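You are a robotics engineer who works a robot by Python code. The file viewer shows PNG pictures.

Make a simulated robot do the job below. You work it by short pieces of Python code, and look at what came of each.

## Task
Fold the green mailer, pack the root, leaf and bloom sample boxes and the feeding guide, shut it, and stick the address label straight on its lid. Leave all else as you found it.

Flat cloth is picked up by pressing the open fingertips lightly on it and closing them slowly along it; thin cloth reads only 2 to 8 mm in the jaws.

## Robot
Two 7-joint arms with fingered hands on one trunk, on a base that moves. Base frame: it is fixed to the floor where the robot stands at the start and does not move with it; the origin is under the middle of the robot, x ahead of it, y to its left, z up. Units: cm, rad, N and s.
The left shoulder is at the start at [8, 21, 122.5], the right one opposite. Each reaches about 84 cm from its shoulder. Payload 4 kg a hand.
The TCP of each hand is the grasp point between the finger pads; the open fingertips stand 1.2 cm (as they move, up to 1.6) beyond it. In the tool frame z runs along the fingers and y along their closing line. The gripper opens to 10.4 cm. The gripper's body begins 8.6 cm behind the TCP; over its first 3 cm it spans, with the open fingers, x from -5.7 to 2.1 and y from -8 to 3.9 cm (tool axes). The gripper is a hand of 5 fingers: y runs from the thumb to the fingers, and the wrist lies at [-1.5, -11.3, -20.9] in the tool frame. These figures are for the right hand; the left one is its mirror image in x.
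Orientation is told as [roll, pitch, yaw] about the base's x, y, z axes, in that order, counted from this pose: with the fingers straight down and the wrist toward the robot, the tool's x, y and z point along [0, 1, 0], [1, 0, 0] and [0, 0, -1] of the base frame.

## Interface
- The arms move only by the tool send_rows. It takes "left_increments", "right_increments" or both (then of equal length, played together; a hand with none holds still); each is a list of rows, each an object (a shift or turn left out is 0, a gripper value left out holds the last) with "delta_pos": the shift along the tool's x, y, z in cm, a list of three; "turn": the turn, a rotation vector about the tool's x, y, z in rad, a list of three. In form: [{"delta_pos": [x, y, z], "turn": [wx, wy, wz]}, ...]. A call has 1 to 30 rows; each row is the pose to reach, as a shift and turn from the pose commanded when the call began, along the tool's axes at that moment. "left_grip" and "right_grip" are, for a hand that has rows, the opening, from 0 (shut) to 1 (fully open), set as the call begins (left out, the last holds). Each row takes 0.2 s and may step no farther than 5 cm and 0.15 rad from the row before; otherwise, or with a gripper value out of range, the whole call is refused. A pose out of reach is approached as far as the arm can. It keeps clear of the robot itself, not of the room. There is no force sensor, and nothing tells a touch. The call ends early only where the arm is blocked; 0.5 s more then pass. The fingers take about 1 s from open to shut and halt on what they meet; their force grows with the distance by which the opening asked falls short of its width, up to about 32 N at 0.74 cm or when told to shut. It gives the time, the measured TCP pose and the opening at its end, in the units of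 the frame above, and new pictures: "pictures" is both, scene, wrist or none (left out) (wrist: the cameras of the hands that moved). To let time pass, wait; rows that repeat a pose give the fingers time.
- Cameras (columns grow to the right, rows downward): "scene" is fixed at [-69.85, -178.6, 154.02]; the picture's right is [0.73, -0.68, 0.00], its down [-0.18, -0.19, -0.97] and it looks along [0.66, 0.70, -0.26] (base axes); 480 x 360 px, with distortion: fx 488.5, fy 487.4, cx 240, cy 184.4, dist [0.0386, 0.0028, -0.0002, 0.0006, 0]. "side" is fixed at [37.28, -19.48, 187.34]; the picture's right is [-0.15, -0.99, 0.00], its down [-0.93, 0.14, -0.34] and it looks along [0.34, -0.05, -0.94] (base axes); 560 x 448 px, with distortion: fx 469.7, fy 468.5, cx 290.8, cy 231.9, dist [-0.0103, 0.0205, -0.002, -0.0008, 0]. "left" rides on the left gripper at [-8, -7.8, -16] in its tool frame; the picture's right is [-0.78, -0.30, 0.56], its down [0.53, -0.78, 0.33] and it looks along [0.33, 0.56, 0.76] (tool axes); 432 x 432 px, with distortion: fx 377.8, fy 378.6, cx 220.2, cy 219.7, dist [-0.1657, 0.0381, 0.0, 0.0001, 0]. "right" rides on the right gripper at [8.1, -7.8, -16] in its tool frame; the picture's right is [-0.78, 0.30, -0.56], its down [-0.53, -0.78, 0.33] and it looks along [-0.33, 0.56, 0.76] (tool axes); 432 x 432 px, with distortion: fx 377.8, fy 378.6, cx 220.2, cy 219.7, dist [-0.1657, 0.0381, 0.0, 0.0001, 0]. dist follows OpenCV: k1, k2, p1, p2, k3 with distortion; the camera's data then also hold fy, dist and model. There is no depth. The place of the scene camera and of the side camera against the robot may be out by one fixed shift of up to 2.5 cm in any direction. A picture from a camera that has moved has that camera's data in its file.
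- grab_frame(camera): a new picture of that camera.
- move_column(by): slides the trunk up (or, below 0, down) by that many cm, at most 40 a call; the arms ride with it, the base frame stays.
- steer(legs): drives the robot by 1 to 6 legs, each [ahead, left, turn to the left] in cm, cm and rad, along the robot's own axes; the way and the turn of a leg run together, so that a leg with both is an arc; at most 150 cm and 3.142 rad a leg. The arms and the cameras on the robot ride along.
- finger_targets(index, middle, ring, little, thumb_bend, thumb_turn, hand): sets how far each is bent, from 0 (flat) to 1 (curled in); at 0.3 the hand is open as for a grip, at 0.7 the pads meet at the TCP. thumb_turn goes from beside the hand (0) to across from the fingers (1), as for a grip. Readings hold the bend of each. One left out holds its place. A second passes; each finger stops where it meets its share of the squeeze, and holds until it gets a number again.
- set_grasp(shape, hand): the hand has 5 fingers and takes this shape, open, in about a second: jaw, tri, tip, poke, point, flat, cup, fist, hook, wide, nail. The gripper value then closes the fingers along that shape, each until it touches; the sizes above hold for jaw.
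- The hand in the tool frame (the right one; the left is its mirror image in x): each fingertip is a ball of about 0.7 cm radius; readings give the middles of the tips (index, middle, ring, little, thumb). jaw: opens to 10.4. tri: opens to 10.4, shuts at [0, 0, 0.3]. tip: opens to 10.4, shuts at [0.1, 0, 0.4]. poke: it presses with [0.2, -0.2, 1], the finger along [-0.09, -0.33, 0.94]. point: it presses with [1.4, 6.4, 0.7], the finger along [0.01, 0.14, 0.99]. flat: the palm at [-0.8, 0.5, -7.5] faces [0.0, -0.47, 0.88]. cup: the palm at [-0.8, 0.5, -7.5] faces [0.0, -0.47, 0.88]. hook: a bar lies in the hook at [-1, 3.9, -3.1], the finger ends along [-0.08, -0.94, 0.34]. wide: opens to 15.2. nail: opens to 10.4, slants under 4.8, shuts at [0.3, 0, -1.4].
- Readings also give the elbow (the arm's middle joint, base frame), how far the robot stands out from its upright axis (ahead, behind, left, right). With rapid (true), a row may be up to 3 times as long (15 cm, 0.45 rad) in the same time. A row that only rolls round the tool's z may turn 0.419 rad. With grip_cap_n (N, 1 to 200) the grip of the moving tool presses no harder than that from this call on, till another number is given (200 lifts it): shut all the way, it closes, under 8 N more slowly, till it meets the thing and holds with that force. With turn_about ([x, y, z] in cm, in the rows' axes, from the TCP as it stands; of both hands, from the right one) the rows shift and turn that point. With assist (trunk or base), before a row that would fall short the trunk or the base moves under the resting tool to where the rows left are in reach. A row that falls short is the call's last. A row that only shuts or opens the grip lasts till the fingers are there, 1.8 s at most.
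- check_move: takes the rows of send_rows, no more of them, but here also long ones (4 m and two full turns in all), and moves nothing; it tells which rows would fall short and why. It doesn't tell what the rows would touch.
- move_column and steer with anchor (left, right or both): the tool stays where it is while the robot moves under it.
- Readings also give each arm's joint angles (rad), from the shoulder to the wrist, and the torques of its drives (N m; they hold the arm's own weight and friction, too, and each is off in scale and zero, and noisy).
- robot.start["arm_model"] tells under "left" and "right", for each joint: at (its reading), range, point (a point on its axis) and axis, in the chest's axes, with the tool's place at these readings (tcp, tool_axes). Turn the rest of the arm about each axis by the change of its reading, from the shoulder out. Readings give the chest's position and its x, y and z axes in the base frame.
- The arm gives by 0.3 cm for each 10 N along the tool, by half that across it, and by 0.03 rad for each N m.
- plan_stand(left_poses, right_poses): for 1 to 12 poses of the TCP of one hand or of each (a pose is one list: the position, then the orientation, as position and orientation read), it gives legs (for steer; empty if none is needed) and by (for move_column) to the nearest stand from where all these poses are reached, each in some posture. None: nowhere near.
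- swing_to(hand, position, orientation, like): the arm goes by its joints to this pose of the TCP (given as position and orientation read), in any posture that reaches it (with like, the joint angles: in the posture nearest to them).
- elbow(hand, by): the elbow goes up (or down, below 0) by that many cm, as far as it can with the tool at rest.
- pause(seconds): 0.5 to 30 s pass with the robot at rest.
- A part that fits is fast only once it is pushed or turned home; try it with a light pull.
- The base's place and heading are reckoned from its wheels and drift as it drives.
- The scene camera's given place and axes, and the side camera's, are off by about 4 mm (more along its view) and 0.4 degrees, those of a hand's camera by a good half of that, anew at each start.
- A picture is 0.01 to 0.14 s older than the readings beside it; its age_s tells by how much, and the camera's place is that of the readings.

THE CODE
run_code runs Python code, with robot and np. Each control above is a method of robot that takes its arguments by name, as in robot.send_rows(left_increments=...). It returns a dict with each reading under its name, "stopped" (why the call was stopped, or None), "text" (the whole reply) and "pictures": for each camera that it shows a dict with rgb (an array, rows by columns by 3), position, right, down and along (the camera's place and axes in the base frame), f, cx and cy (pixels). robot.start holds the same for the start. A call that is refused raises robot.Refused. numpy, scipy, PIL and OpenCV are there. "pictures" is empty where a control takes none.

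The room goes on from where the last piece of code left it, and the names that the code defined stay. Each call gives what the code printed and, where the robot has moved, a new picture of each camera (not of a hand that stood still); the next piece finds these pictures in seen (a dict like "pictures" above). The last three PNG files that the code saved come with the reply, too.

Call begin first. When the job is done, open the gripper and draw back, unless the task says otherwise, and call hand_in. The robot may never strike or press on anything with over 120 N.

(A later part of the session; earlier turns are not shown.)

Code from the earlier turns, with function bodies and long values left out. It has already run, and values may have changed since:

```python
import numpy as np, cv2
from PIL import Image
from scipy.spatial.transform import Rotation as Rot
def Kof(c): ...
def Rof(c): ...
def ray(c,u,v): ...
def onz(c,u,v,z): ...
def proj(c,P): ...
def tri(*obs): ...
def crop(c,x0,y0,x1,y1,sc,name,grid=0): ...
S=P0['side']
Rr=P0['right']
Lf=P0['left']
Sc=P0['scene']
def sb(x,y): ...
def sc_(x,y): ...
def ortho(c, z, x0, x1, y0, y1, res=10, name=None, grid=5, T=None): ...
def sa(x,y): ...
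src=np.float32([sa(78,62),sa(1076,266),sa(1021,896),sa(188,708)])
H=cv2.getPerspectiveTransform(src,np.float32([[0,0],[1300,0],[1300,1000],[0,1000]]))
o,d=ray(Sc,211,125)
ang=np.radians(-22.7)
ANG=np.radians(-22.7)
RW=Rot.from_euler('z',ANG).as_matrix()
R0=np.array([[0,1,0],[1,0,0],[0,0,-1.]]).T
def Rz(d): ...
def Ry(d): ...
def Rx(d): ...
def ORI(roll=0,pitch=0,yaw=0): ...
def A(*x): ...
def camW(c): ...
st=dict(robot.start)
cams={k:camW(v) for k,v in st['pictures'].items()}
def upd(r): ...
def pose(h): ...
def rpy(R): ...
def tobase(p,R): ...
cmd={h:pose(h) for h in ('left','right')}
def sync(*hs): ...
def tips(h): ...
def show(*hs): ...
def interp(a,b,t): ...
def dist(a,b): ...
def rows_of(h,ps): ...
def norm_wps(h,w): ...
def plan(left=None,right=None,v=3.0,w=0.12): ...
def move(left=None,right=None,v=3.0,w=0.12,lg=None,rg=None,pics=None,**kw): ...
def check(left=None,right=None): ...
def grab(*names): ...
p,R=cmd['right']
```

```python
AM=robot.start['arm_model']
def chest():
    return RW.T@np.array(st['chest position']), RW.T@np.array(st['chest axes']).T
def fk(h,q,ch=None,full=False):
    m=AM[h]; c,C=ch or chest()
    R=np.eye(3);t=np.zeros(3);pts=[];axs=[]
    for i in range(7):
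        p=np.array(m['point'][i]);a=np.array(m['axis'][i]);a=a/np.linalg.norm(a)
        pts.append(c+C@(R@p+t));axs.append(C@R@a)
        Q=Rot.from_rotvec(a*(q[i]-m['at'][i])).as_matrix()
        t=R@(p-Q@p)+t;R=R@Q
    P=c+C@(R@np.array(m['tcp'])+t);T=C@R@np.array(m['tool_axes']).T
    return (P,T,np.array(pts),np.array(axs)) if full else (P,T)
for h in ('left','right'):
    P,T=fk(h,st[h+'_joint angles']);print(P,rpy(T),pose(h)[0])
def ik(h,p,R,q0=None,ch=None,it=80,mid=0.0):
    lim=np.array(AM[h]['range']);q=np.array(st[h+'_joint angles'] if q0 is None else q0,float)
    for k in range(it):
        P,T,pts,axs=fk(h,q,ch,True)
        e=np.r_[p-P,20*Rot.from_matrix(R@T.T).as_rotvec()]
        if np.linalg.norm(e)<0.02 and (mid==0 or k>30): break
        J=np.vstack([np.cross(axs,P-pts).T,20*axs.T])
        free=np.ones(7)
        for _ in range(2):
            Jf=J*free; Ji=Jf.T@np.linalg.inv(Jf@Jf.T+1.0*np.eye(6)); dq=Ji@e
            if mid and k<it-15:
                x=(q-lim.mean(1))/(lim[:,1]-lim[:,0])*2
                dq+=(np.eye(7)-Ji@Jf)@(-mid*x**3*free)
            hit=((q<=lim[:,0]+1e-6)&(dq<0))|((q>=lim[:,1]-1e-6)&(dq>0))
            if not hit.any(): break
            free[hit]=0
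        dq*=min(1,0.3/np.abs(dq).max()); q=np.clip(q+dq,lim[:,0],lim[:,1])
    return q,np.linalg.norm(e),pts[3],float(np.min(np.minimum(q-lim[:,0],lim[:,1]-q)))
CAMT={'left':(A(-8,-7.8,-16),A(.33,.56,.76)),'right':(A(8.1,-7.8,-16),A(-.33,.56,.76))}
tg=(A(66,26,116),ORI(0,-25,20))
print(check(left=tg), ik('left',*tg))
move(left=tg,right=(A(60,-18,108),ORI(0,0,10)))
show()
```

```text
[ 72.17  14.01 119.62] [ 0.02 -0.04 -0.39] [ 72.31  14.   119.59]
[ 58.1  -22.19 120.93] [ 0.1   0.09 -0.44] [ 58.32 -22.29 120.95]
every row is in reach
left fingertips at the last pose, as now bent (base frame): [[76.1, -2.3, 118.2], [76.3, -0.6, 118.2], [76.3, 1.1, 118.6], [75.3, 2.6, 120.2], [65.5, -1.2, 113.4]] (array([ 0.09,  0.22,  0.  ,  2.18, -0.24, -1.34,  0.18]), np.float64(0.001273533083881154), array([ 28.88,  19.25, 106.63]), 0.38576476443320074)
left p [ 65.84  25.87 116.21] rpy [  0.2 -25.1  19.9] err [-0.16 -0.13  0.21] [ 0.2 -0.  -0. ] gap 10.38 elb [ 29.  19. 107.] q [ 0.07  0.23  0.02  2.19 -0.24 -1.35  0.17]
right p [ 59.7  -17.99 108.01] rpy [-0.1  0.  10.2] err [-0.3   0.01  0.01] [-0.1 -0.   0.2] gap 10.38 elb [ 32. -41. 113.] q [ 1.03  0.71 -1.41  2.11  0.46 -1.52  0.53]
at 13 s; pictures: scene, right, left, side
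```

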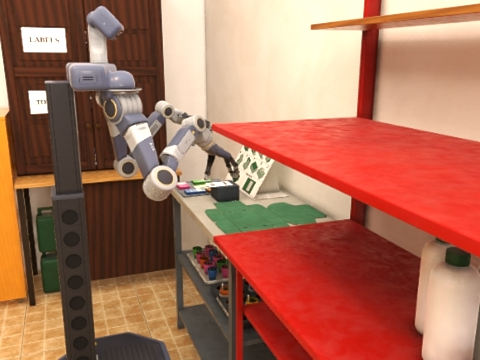

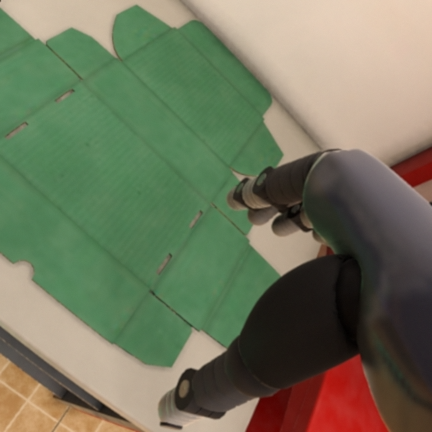

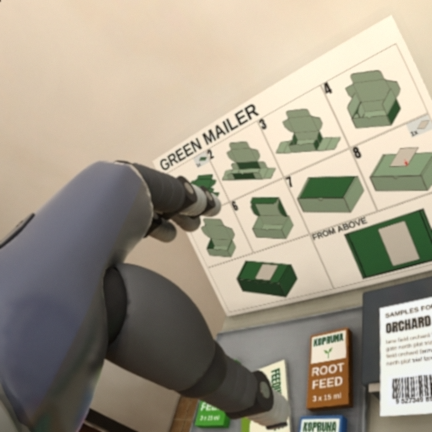

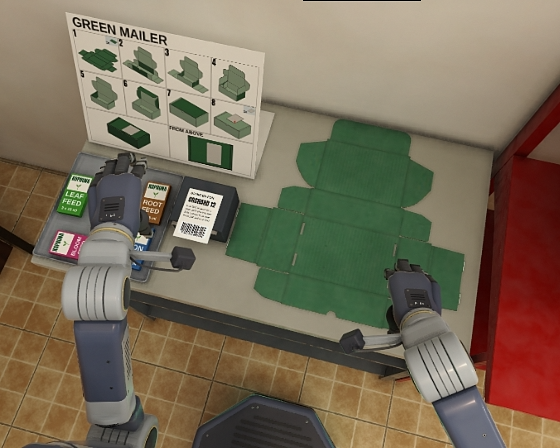

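```python
V={'L1':camW(seen['left']),'R1':camW(seen['right']),'S0':camW(S)}
tg=(A(82,44,108),ORI(0,-15,-5))
print(ik('left',*tg))
move(left=tg,pics='wrist'); show('left'); V['L2']=cams['left']
crop(cams['left'],0,0,432,432,2.6,'a.png');
```

```text
(array([ 0.52,  0.88,  0.15,  0.95,  0.49, -1.15, -0.79]), np.float64(0.0025517263145298542), array([ 43.18,  29.54, 115.83]), 0.8614917900918895)
left p [ 81.65  44.07 108.14] rpy [  0.  -14.7  -5.2] err [-0.35  0.07  0.14] [ 0.   0.3 -0.2] gap 10.38 elb [ 43.  29. 116.] q [ 0.53  0.87  0.16  0.98  0.49 -1.17 -0.79]
at 15 s; pictures: scene, left, side, a.png
```

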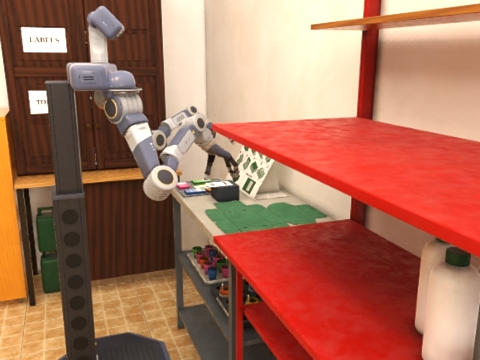

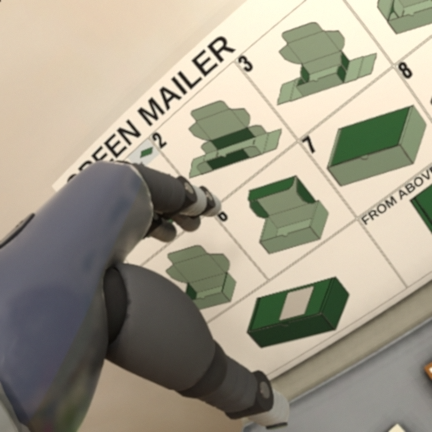

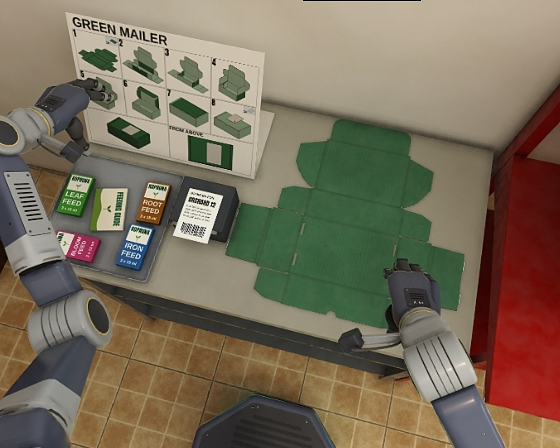

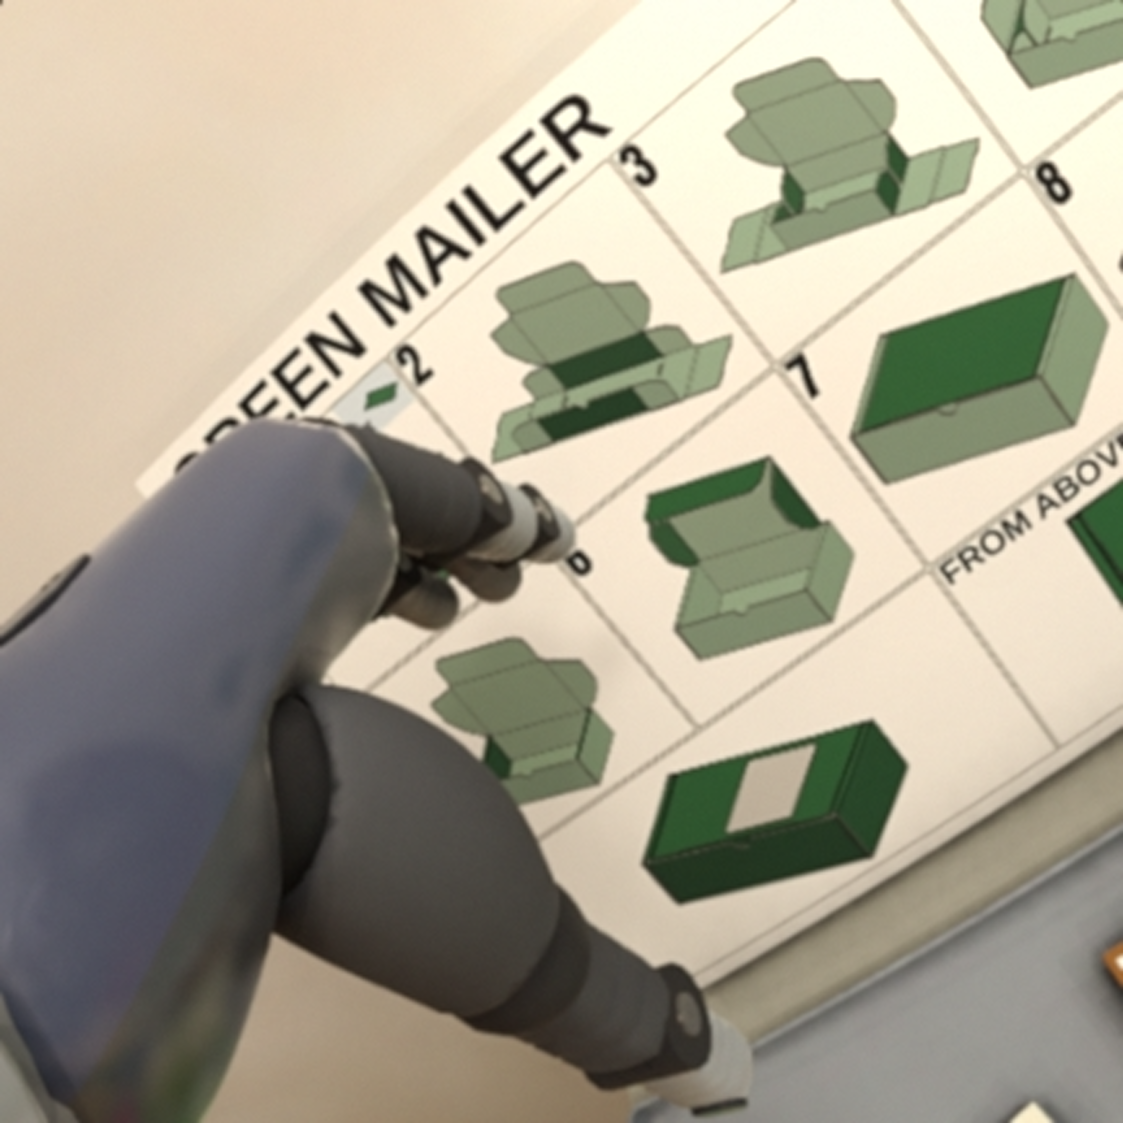

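```python
move(left=[(A(68,30,114),ORI(0,-10,0)),(A(60,10,108),ORI(0,0,-25))],pics='wrist'); V['L3']=cams['left']
SH={}
ims=[]
for sh in ['nail','poke','point','flat','hook','tip','tri','fist']:
    upd(robot.set_grasp(shape=sh,hand='right'))
    SH[sh]=(st['right_bend'],st['right_fingertips']); print(sh,st['right_bend'],st['right_fingertips'],st['right_finger_gap'])
    grab('right'); ims.append(cams['right']['rgb'])
Image.fromarray(np.vstack([np.hstack(ims[:4]),np.hstack(ims[4:])])).save('a.png')
upd(robot.set_grasp(shape='jaw',hand='right'))
FK={}
for b in np.arange(0,1.01,0.1):
    b=float(round(b,2))
    upd(robot.finger_targets(index=b,middle=b,ring=b,little=b,thumb_bend=0.0,thumb_turn=0.0,hand='right'))
    FK[b]=np.array(st['right_fingertips']); print(b,st['right_bend'],st['right_fingertips'])
```

```text
nail [0.31, 0.9, 0.93, 0.93, 0.3, 0.97] [[0.07, 5.76, 0.22], [-0.81, -0.39, -4.25], [-2.45, -0.76, -5.2], [-3.53, -0.85, -5.73], [-0.01, -5.91, 0.17]] 9.77
poke [0.67, 0.89, 0.92, 0.93, 1.0, 0.94] [[0.22, 0.58, 0.53], [-0.84, -0.25, -4.1], [-2.43, -0.79, -5.09], [-3.83, -0.86, -5.55], [1.18, 0.28, -3.92]] 0.0
point [0.28, 0.96, 0.97, 0.95, 1.0, 0.57] [[1.42, 6.37, -0.17], [-1.05, -0.81, -5.24], [-2.49, -1.12, -5.91], [-3.57, -1.13, -5.86], [1.86, 3.28, -2.67]] 9.57
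flat [0.0, 0.03, 0.03, 0.13, 0.73, 0.2] [[1.16, 9.51, -2.29], [-1.07, 10.37, -1.45], [-3.31, 9.35, -1.9], [-5.33, 6.76, -2.7], [4.09, 5.62, -4.77]] 0.0
hook [0.58, 0.51, 0.53, 0.62, 0.75, 0.12] [[0.8, 3.44, -1.49], [-0.96, 3.92, -0.98], [-2.81, 3.55, -1.23], [-4.66, 2.45, -2.65], [4.87, 5.09, -4.31]] 3.97
tip [0.3, 0.91, 0.92, 0.92, 0.32, 0.91] [[0.0, 5.94, 0.2], [-0.89, -0.29, -4.52], [-2.5, -0.62, -5.14], [-3.74, -0.73, -5.59], [0.77, -5.41, 0.42]] 10.02
tri [0.32, 0.34, 0.95, 0.96, 0.3, 0.97] [[0.8, 5.47, 0.42], [-0.93, 5.38, 0.4], [-2.42, -0.74, -5.51], [-3.66, -0.82, -6.13], [0.03, -6.01, 0.08]] 10.01
fist [0.97, 0.96, 0.98, 0.96, 0.87, 0.63] [[0.49, -0.61, -5.42], [-0.92, -0.81, -5.18], [-2.51, -0.95, -5.95], [-3.61, -1.08, -6.01], [2.15, 1.98, -1.91]] 0.0
0.0 [0.0, 0.0, 0.0, 0.05, 0.11, 0.32] [[1.11, 9.6, -2.54], [-1.04, 10.62, -1.8], [-3.28, 9.81, -2.38], [-5.21, 7.19, -3.17], [8.89, -6.3, -4.46]]
0.1 [0.1, 0.1, 0.09, 0.08, 0.0, 0.05] [[0.99, 8.42, -1.29], [-1.05, 9.15, -0.73], [-3.11, 8.79, -1.46], [-5.03, 7.12, -2.96], [10.73, -4.7, -8.99]]
0.2 [0.19, 0.2, 0.2, 0.2, 0.0, 0.05] [[0.81, 7.27, -0.42], [-1.09, 7.57, 0.01], [-2.82, 7.31, -0.52], [-4.65, 6.38, -2.44], [10.73, -4.7, -8.99]]
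0.3 [0.32, 0.3, 0.3, 0.29, 0.0, 0.05] [[0.56, 5.52, 0.45], [-1.16, 6.06, 0.5], [-2.71, 6.01, -0.09], [-4.36, 5.61, -1.89], [10.73, -4.7, -8.99]]
0.4 [0.31, 0.4, 0.4, 0.39, 0.0, 0.05] [[0.61, 5.58, 0.46], [-1.13, 4.59, 0.44], [-2.71, 4.63, 0.1], [-4.25, 4.79, -1.46], [10.73, -4.7, -8.99]]
0.5 [0.34, 0.49, 0.5, 0.49, 0.0, 0.05] [[0.8, 5.18, 0.53], [-1.08, 3.37, 0.41], [-2.77, 3.3, 0.15], [-4.17, 3.55, -1.18], [10.73, -4.7, -8.99]]
0.6 [0.6, 0.6, 0.6, 0.6, 0.0, 0.05] [[0.57, 2.04, 0.4], [-1.05, 2.1, 0.41], [-2.75, 2.03, 0.11], [-4.24, 2.27, -1.25], [10.73, -4.7, -8.99]]
0.7 [0.7, 0.7, 0.7, 0.69, 0.0, 0.05] [[0.56, 0.67, 0.42], [-1.08, 0.82, 0.4], [-2.8, 0.84, 0.0], [-4.08, 1.09, -1.22], [10.73, -4.7, -8.99]]
0.8 [0.78, 0.8, 0.8, 0.76, 0.0, 0.05] [[0.42, -0.87, -0.97], [-1.02, -0.95, -1.61], [-2.56, -1.16, -1.87], [-4.08, -0.43, -2.15], [10.73, -4.7, -8.99]]
0.9 [0.87, 0.9, 0.9, 0.87, 0.0, 0.05] [[0.4, -1.66, -3.16], [-0.92, -1.35, -3.94], [-2.38, -1.75, -4.29], [-3.39, -1.54, -4.08], [10.73, -4.7, -8.99]]
1.0 [0.97, 1.0, 1.0, 0.95, 0.0, 0.05] [[0.5, -1.07, -5.16], [-0.88, -0.72, -5.71], [-2.54, -0.85, -6.39], [-3.09, -1.51, -5.89], [10.73, -4.7, -8.99]]
at 43 s; pictures: scene, right, left, side, a.png
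```

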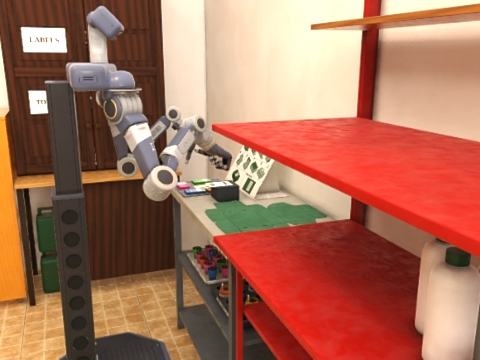

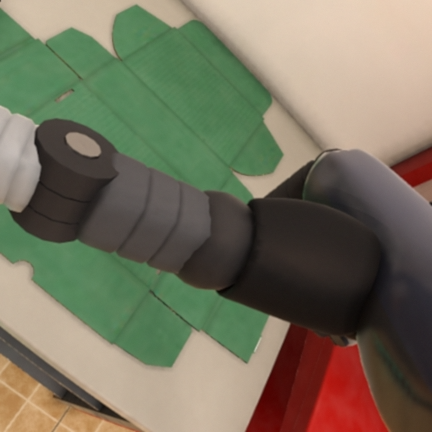

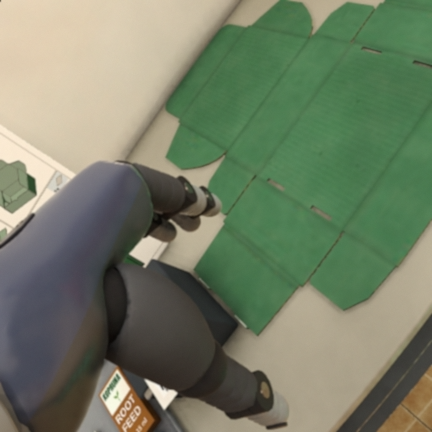

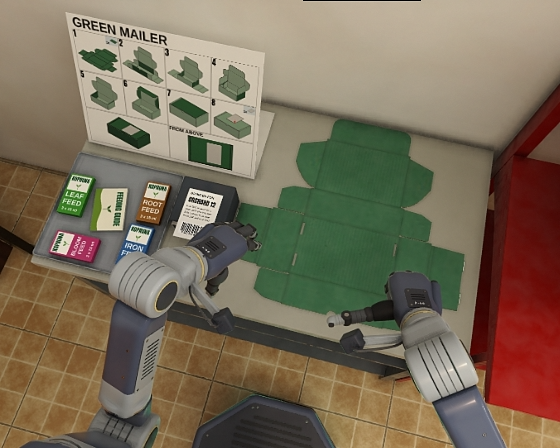

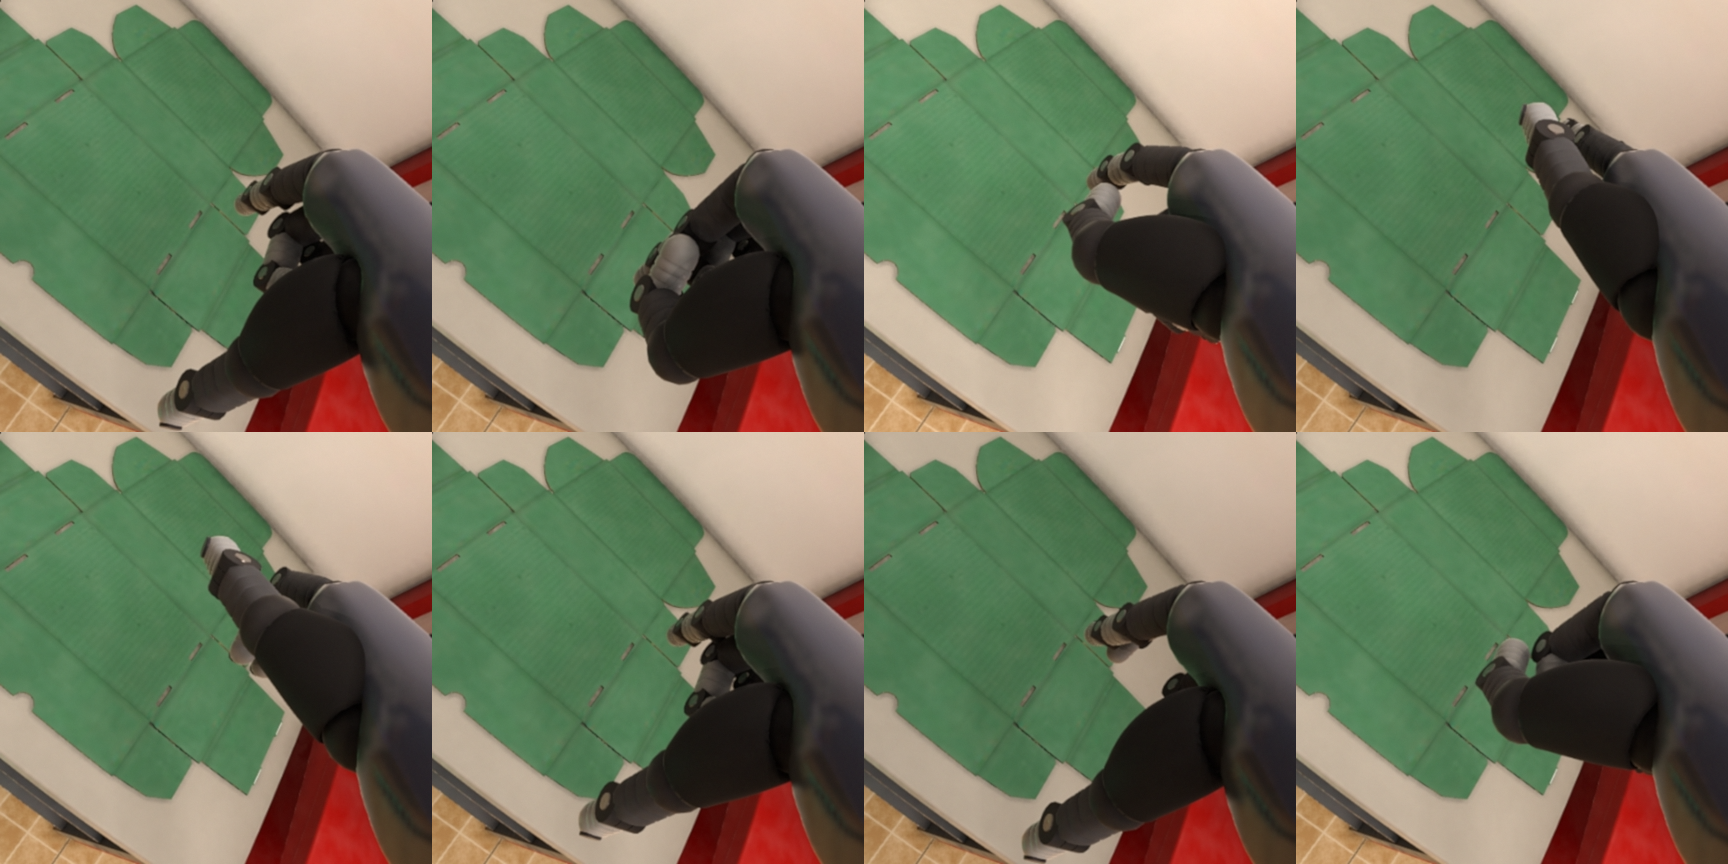

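```python
upd(robot.set_grasp(shape='nail',hand='right'))
ims=[]
for g in [0.6,0.45,0.3,0.15,0.0]:
    move(right=cmd['right'],rg=g,pics='wrist'); upd(robot.pause(seconds=0.5)); grab('right')
    print(g,st['right_bend'],st['right_fingertips'],st['right_finger_gap']); ims.append(crop(cams['right'],130,160,330,400,2,None))
Image.fromarray(np.hstack(ims[1:])).save('c.png')
a=ortho(V['R1'],84.3,55,115,-40,22,14); b=ortho(V['L3'],84.3,55,115,-40,22,14)
Image.fromarray(np.hstack([a,b])).save('a.png')
```

```text
0.6 [0.49, 0.93, 0.95, 0.96, 0.38, 1.0] [[0.03, 3.82, -0.27], [-0.92, -0.4, -4.72], [-2.56, -0.74, -5.47], [-3.63, -0.83, -6.16], [-0.05, -3.94, -0.36]] 6.24
0.45 [0.61, 0.93, 0.95, 0.96, 0.39, 1.0] [[0.07, 2.99, -1.43], [-0.92, -0.4, -4.72], [-2.56, -0.74, -5.47], [-3.65, -0.69, -6.17], [0.02, -3.16, -1.53]] 4.67
0.3 [0.7, 0.93, 0.95, 0.96, 0.5, 1.0] [[0.26, 2.23, -1.36], [-0.92, -0.4, -4.72], [-2.56, -0.74, -5.47], [-3.64, -0.76, -6.27], [0.2, -2.43, -1.47]] 3.22
0.15 [0.73, 0.93, 0.95, 0.96, 0.5, 1.0] [[0.27, 1.48, -1.41], [-0.92, -0.4, -4.72], [-2.56, -0.74, -5.47], [-3.64, -0.76, -6.27], [0.21, -1.51, -1.48]] 1.62
0.0 [0.77, 0.97, 0.98, 0.99, 0.51, 1.0] [[0.4, 0.3, -1.4], [-0.92, -0.4, -5.34], [-2.56, -0.57, -5.87], [-3.6, -0.79, -6.64], [0.31, -0.71, -1.47]] 0.0
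at 54 s; pictures: scene, right, side, c.png, a.png
```

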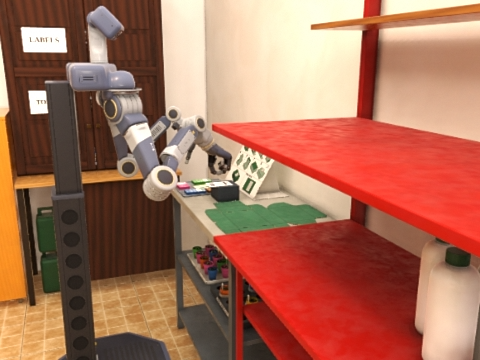

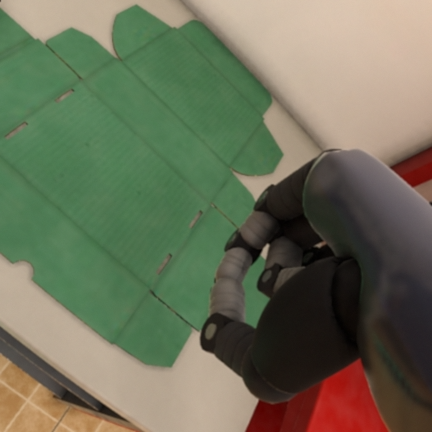

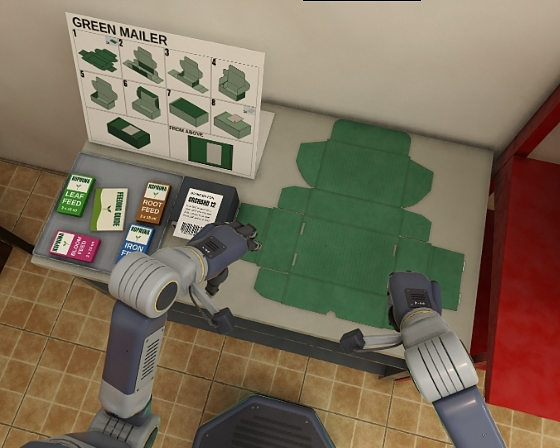

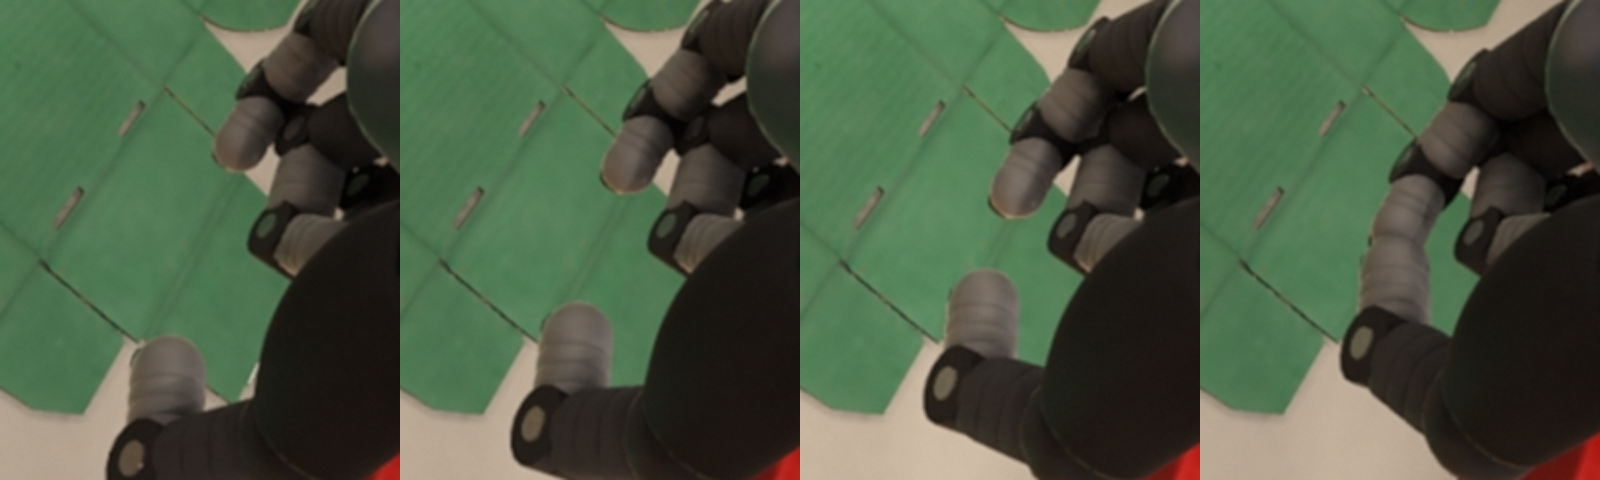

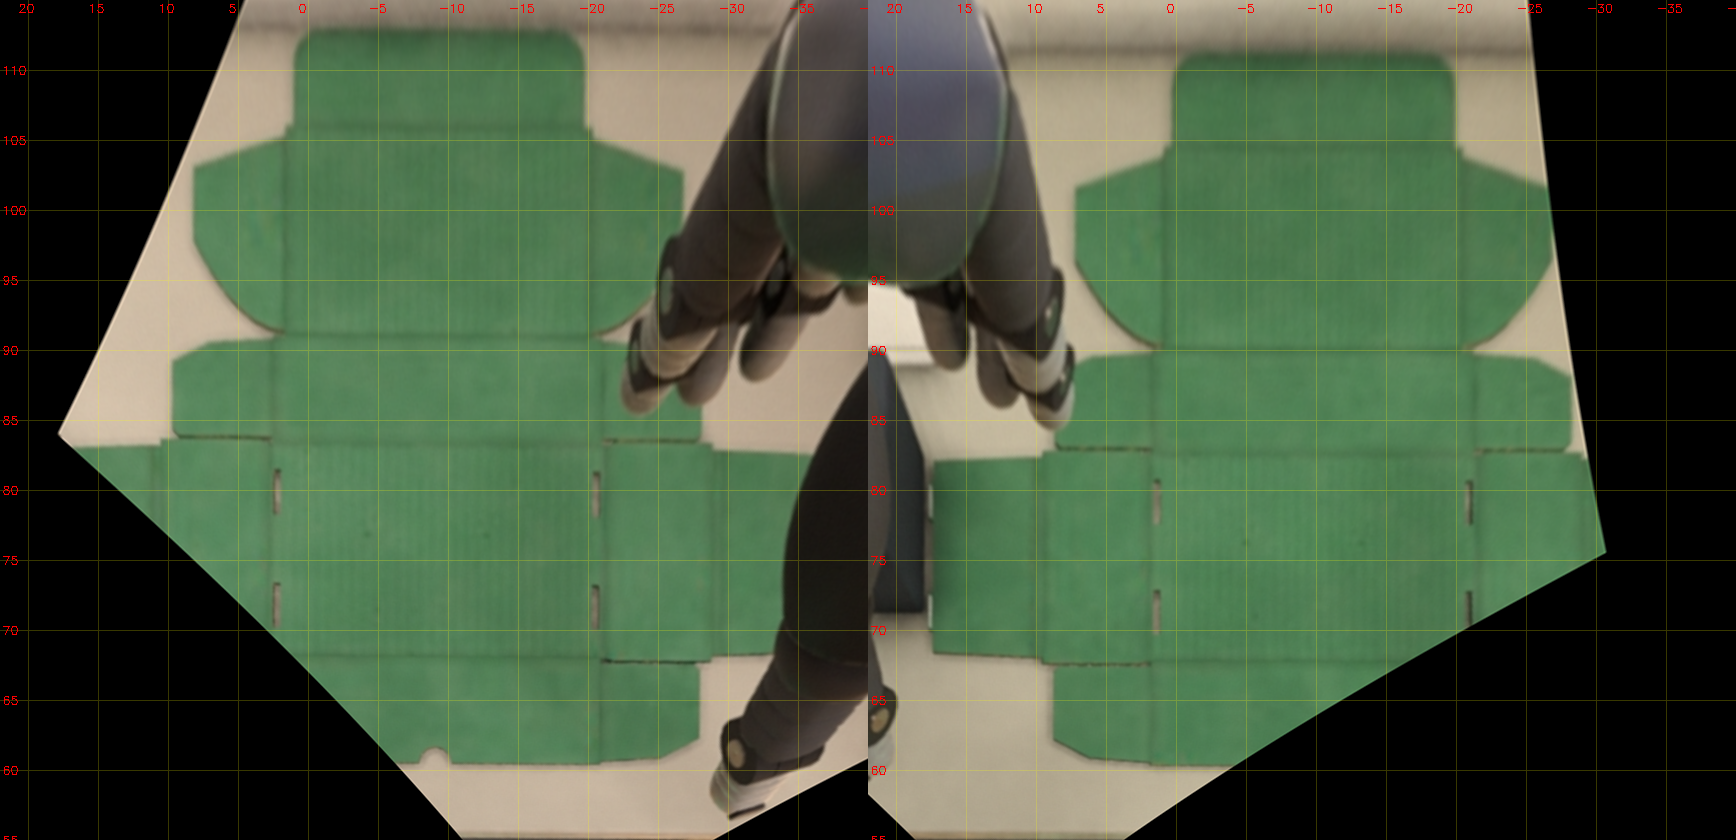

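```python
upd(robot.set_grasp(shape='fist',hand='right')); upd(robot.set_grasp(shape='fist',hand='left'))
CAL=[]
def snap(h):
    upd(robot.pause(seconds=0.6)); grab(h); c=dict(cams[h]); c['tcp']=pose(h); c['hand']=h; CAL.append(c)
move(left=(A(58,26,112),ORI(0,0,0)))
for p,o in [((62,-16,104),(0,0,0)),((72,-14,102),(0,15,20)),((66,-12,108),(0,-10,45)),((76,-8,98),(0,0,30)),((60,-4,100),(0,15,-10)),((70,-16,100),(-20,10,30)),((64,-8,106),(15,5,10))]:
    tg=(A(*p),ORI(*o)); q,e,el,mg=ik('right',*tg)
    print(p,o,round(e,2),el,round(mg,2))
    if e<0.1 and move(right=tg): snap('right')
move(right=(A(52,-24,112),ORI(0,0,0)))
for p,o in [((62,2,104),(0,0,0)),((72,0,102),(0,15,-20)),((66,-2,108),(0,-10,-45)),((76,-6,100),(0,0,-30)),((60,-4,100),(0,15,10)),((70,2,102),(20,10,-30)),((64,-4,106),(-15,5,-10))]:
    tg=(A(*p),ORI(*o)); q,e,el,mg=ik('left',*tg)
    print(p,o,round(e,2),el,round(mg,2))
    if e<0.1 and move(left=tg): snap('left')
move(left=(A(58,24,110),ORI(0,0,0)))
show()
ims=[cv2.resize(c['rgb'],(260,260),interpolation=cv2.INTER_AREA) for c in CAL]
while len(ims)%5: ims.append(ims[0]*0)
Image.fromarray(np.vstack([np.hstack(ims[i:i+5]) for i in range(0,len(ims),5)])).save('a.png')
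```

```text
(62, -16, 104) (0, 0, 0) 0.0 [ 32.88 -38.05 112.07] 0.52
(72, -14, 102) (0, 15, 20) 0.0 [ 44.51 -35.94 119.08] 0.64
(66, -12, 108) (0, -10, 45) 0.0 [ 34.71 -39.92 114.14] 0.77
(76, -8, 98) (0, 0, 30) 0.02 [ 43.39 -33.51 116.25] 1.04
(60, -4, 100) (0, 15, -10) 0.0 [ 40.83 -29.2  112.51] 0.28
(70, -16, 100) (-20, 10, 30) 0.0 [ 41.25 -37.42 116.87] 0.7
(64, -8, 106) (15, 5, 10) 0.01 [ 37.13 -35.22 112.5 ] 0.59
(62, 2, 104) (0, 0, 0) 0.01 [ 30.91  17.93 107.42] 0.43
(72, 0, 102) (0, 15, -20) 0.0 [ 42.63  15.66 113.21] 0.48
(66, -2, 108) (0, -10, -45) 0.0 [ 34.46  18.39 108.32] 0.62
(76, -6, 100) (0, 0, -30) 0.0 [ 41.57  14.83 112.61] 0.87
(60, -4, 100) (0, 15, 10) 0.01 [ 34.63  14.22 108.85] 0.26
(70, 2, 102) (20, 10, -30) 0.01 [ 38.6   16.49 110.38] 0.51
(64, -4, 106) (-15, 5, -10) 0.01 [ 34.64  15.72 108.57] 0.46
left p [ 57.92  24.11 110.1 ] rpy [-0.1 -0.2  0.3] err [-0.08  0.11  0.1 ] [-0.1 -0.2  0.3] gap 0.0 elb [ 29.  20. 107.] q [ 0.2   0.25  0.11  2.19  0.16 -1.81 -0.21]
right p [ 51.93 -23.97 112.08] rpy [0.1 0.  0.3] err [-0.07  0.03  0.08] [0.1 0.  0.3] gap 0.0 elb [ 25. -38. 110.] q [ 1.35  0.53 -1.37  2.43  0.43 -1.8   0.42]
at 96 s; pictures: scene, right, left, side, a.png
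```

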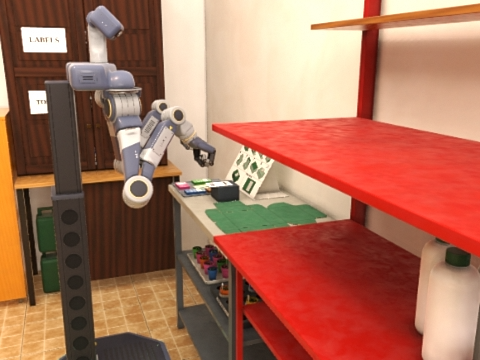

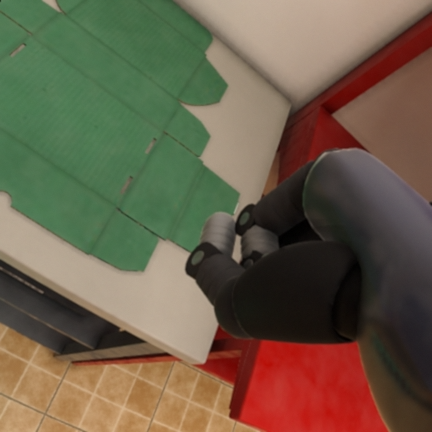

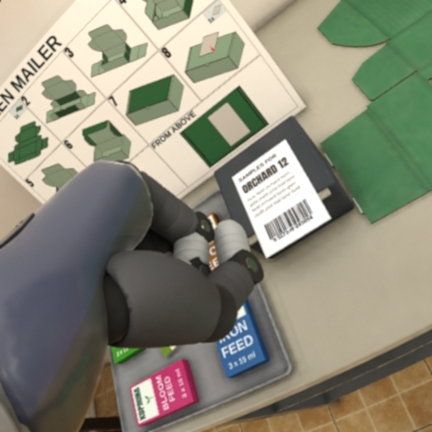

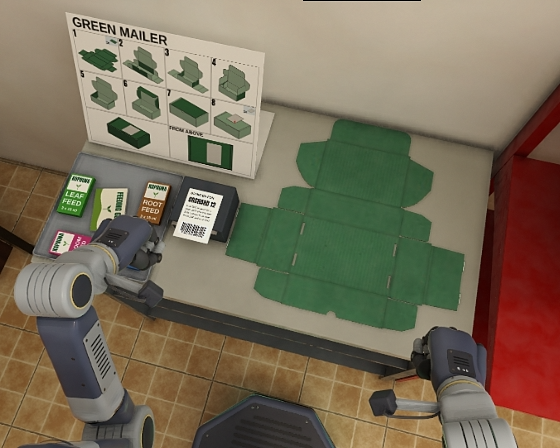

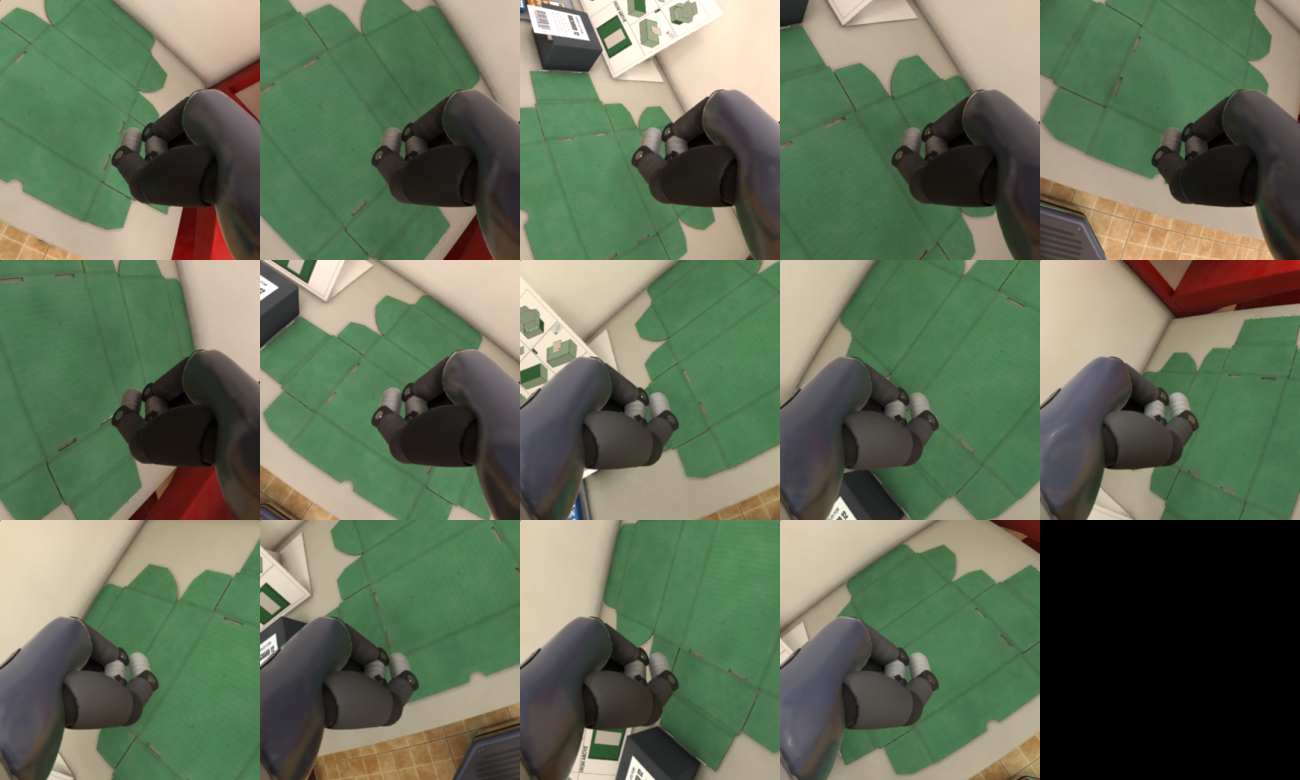

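```python
from scipy.optimize import least_squares
S1=camW(seen['side'])
def green(im):
    f=im.astype(np.float32)+1; return np.clip((f[...,1]-f[...,0])/(f[...,1]+f[...,0])*5,-0.15,1)
FE=[(80.2,3.3),(72.4,3.3),(80.2,-18.6),(72.4,-18.6),(62.3,-7.6),(63.2,10.2),(63.2,-25.5),(89.2,10.2),(89.2,-25.5),(69.6,19),(69.6,-34.6),(83,-34.6),(102.5,9.1),(102.5,-24.6),(91.2,4.5),(91.2,-20),(105.3,2.5),(105.3,-18),(69,10.8),(69,-26.2),(84,10.8),(84,-26.2)]
def fistmask(h):
    m=np.zeros((432,432),np.uint8)
    poly=np.array([[175,250],[195,200],[240,190],[300,145],[350,138],[432,190],[432,432],[370,432],[345,355],[215,350]]) if h=='right' else np.array([[275,270],[250,205],[200,190],[130,150],[90,150],[0,215],[0,432],[110,432],[115,360],[230,352]])
    cv2.fillPoly(m,[poly],1); return m
res=12;hw=2.0
def match(c,zc,off,sr):
    out={}
    for j,(a,b) in enumerate(FE):
        T=green(ortho(S1,84,a-hw,a+hw,b-hw,b+hw,res,None,0))
        a2,b2=(np.array([a,b])+off) if np.ndim(off)==1 else off[j]
        pts=np.array([[a2+i*hw*1.1,b2+k*hw*1.1,zc] for i in(-1,0,1) for k in(-1,0,1)]); uv=proj(c,pts)
        q=(pts-c['position'])@Rof(c).T
        if uv.min()<2 or uv.max()>429 or (np.hypot(q[:,0],q[:,1])/q[:,2]).max()>1 or fistmask(c['hand'])[uv[:,1].astype(int),uv[:,0].astype(int)].any(): continue
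        I=green(ortho(c,zc,a2-hw-sr,a2+hw+sr,b2-hw-sr,b2+hw+sr,res,None,0))
        M=cv2.matchTemplate(I,T,cv2.TM_CCOEFF_NORMED); _,mx,_,(x,y)=cv2.minMaxLoc(M)
        if mx<0.75 or not(0<x<M.shape[1]-1 and 0<y<M.shape[0]-1): continue
        dx=.5*(M[y,x-1]-M[y,x+1])/(M[y,x-1]-2*M[y,x]+M[y,x+1]); dy=.5*(M[y-1,x]-M[y+1,x])/(M[y-1,x]-2*M[y,x]+M[y+1,x])
        out[j]=proj(c,[a2+sr-(y+dy)/res,b2+sr-(x+dx)/res,zc])[0]
    return out
OBS=[match(c,84.8,A(-1,-2),2.0) for c in CAL]
print([len(o) for o in OBS])
def adj(c,x):
    d=dict(c);R=Rof(c); d['position']=c['position']+R.T@x[:3]; R2=Rot.from_rotvec(x[3:6]/100).as_matrix()@R
    d['right'],d['down'],d['along']=R2; return d
sobs=proj(S1,[[a,b,84] for a,b in FE])
def resid(x):
    P=np.c_[x[19:].reshape(-1,2),np.full(len(FE),x[18])];r=[]
    for c,o in zip(CAL,OBS):
        d=adj(c,x[0:6] if c['hand']=='left' else x[6:12]); js=list(o)
        if js: r.append((proj(d,P[js])-np.array([o[j] for j in js])).ravel())
    r.append(3*(proj(adj(S1,x[12:18]),P)-sobs).ravel())
    r.append(np.r_[x[0:3]/.25,x[3:6]/.45,x[6:9]/.25,x[9:12]/.45,x[12:15]/2.5,x[15:18]/.8])
    return np.concatenate(r)
x0=np.r_[np.zeros(18),84.8,(np.array(FE)+[-1,-2]).ravel()]
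sol=least_squares(resid,x0,loss='soft_l1');X=sol.x
print('L',X[:6],'R',X[6:12],'S',X[12:18],'z',X[18],'rms',np.sqrt(np.mean(sol.fun**2)),np.median(np.abs(sol.fun)))
print(X[19:].reshape(-1,2))
for c,o in zip(CAL,OBS):
    d=adj(c,X[0:6] if c['hand']=='left' else X[6:12]); P=X[19:].reshape(-1,2)
    e=np.array([onz(d,*o[j],X[18])[:2]-P[j] for j in o]); print(c['hand'],e.mean(0),e.std(0))
```

```text
[6, 5, 6, 6, 5, 3, 10, 7, 4, 10, 7, 4, 4, 9]
L [-0.07 -0.14 -0.35 -0.51  0.17  0.37] R [-0.13  0.2   0.24  0.05  0.02  0.34] S [ 1.64  1.82  0.26 -0.08  0.08 -0.4 ] z 86.4605994496991 rms 0.5585237266198477 0.34970587047794766
[[ 77.84   1.23]
 [ 70.32   1.24]
 [ 77.78 -19.98]
 [ 70.18 -19.95]
 [ 60.45  -9.35]
 [ 61.41   7.91]
 [ 61.26 -26.58]
 [ 86.61   7.84]
 [ 86.44 -26.68]
 [ 67.65  16.44]
 [ 67.44 -35.43]
 [ 80.43 -35.48]
 [ 99.5    6.71]
 [ 99.31 -25.87]
 [ 88.51   2.26]
 [ 88.4  -21.35]
 [102.14   0.34]
 [102.03 -19.49]
 [ 67.06   8.5 ]
 [ 66.87 -27.36]
 [ 81.57   8.44]
 [ 81.42 -27.37]]
right [-0.03  0.12] [0.02 0.04]
right [-0.06 -0.04] [0.03 0.02]
right [-0.    0.08] [0.03 0.01]
right [0.11 0.02] [0.02 0.04]
right [-0.09  0.07] [0.03 0.06]
right [-0.03  0.12] [0.02 0.04]
right [ 0.02 -0.14] [0.07 0.05]
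left [-0.02 -0.03] [0.03 0.02]
left [ 0.05 -0.01] [0.02 0.02]
left [0.09 0.01] [0.06 0.03]
left [-0.01 -0.02] [0.03 0.03]
left [ 0.03 -0.02] [0.02 0.03]
left [0.01 0.08] [0.01 0.01]
left [-0.08 -0.05] [0.04 0.02]
at 96 s; pictures: none, as the robot has not moved
```

```python
CX={'left':X[0:6].copy(),'right':X[6:12].copy(),'side':X[12:18].copy(),'scene':np.zeros(6)}
def camC(k,v): return adj(camW(v),CX[k])
def upd(r):
    for k,v in r.items():
        if k!='pictures': st[k]=v
    for k,v in r.get('pictures',{}).items(): cams[k]=camC(k,v)
    if r.get('stopped'): print('STOPPED',r['stopped'])
    return r
def see():
    for k,v in seen.items(): cams[k]=camC(k,v)
see()
ZB=86.46
SS=cams['side']
ortho(SS,ZB,52,112,-42,26,18,'a.png',grid=2);
ortho(adj(CAL[6],CX['right']),ZB,56,92,-14,20,30,'b.png',grid=1);
```

```text
at 96 s; pictures: a.png, b.png
```

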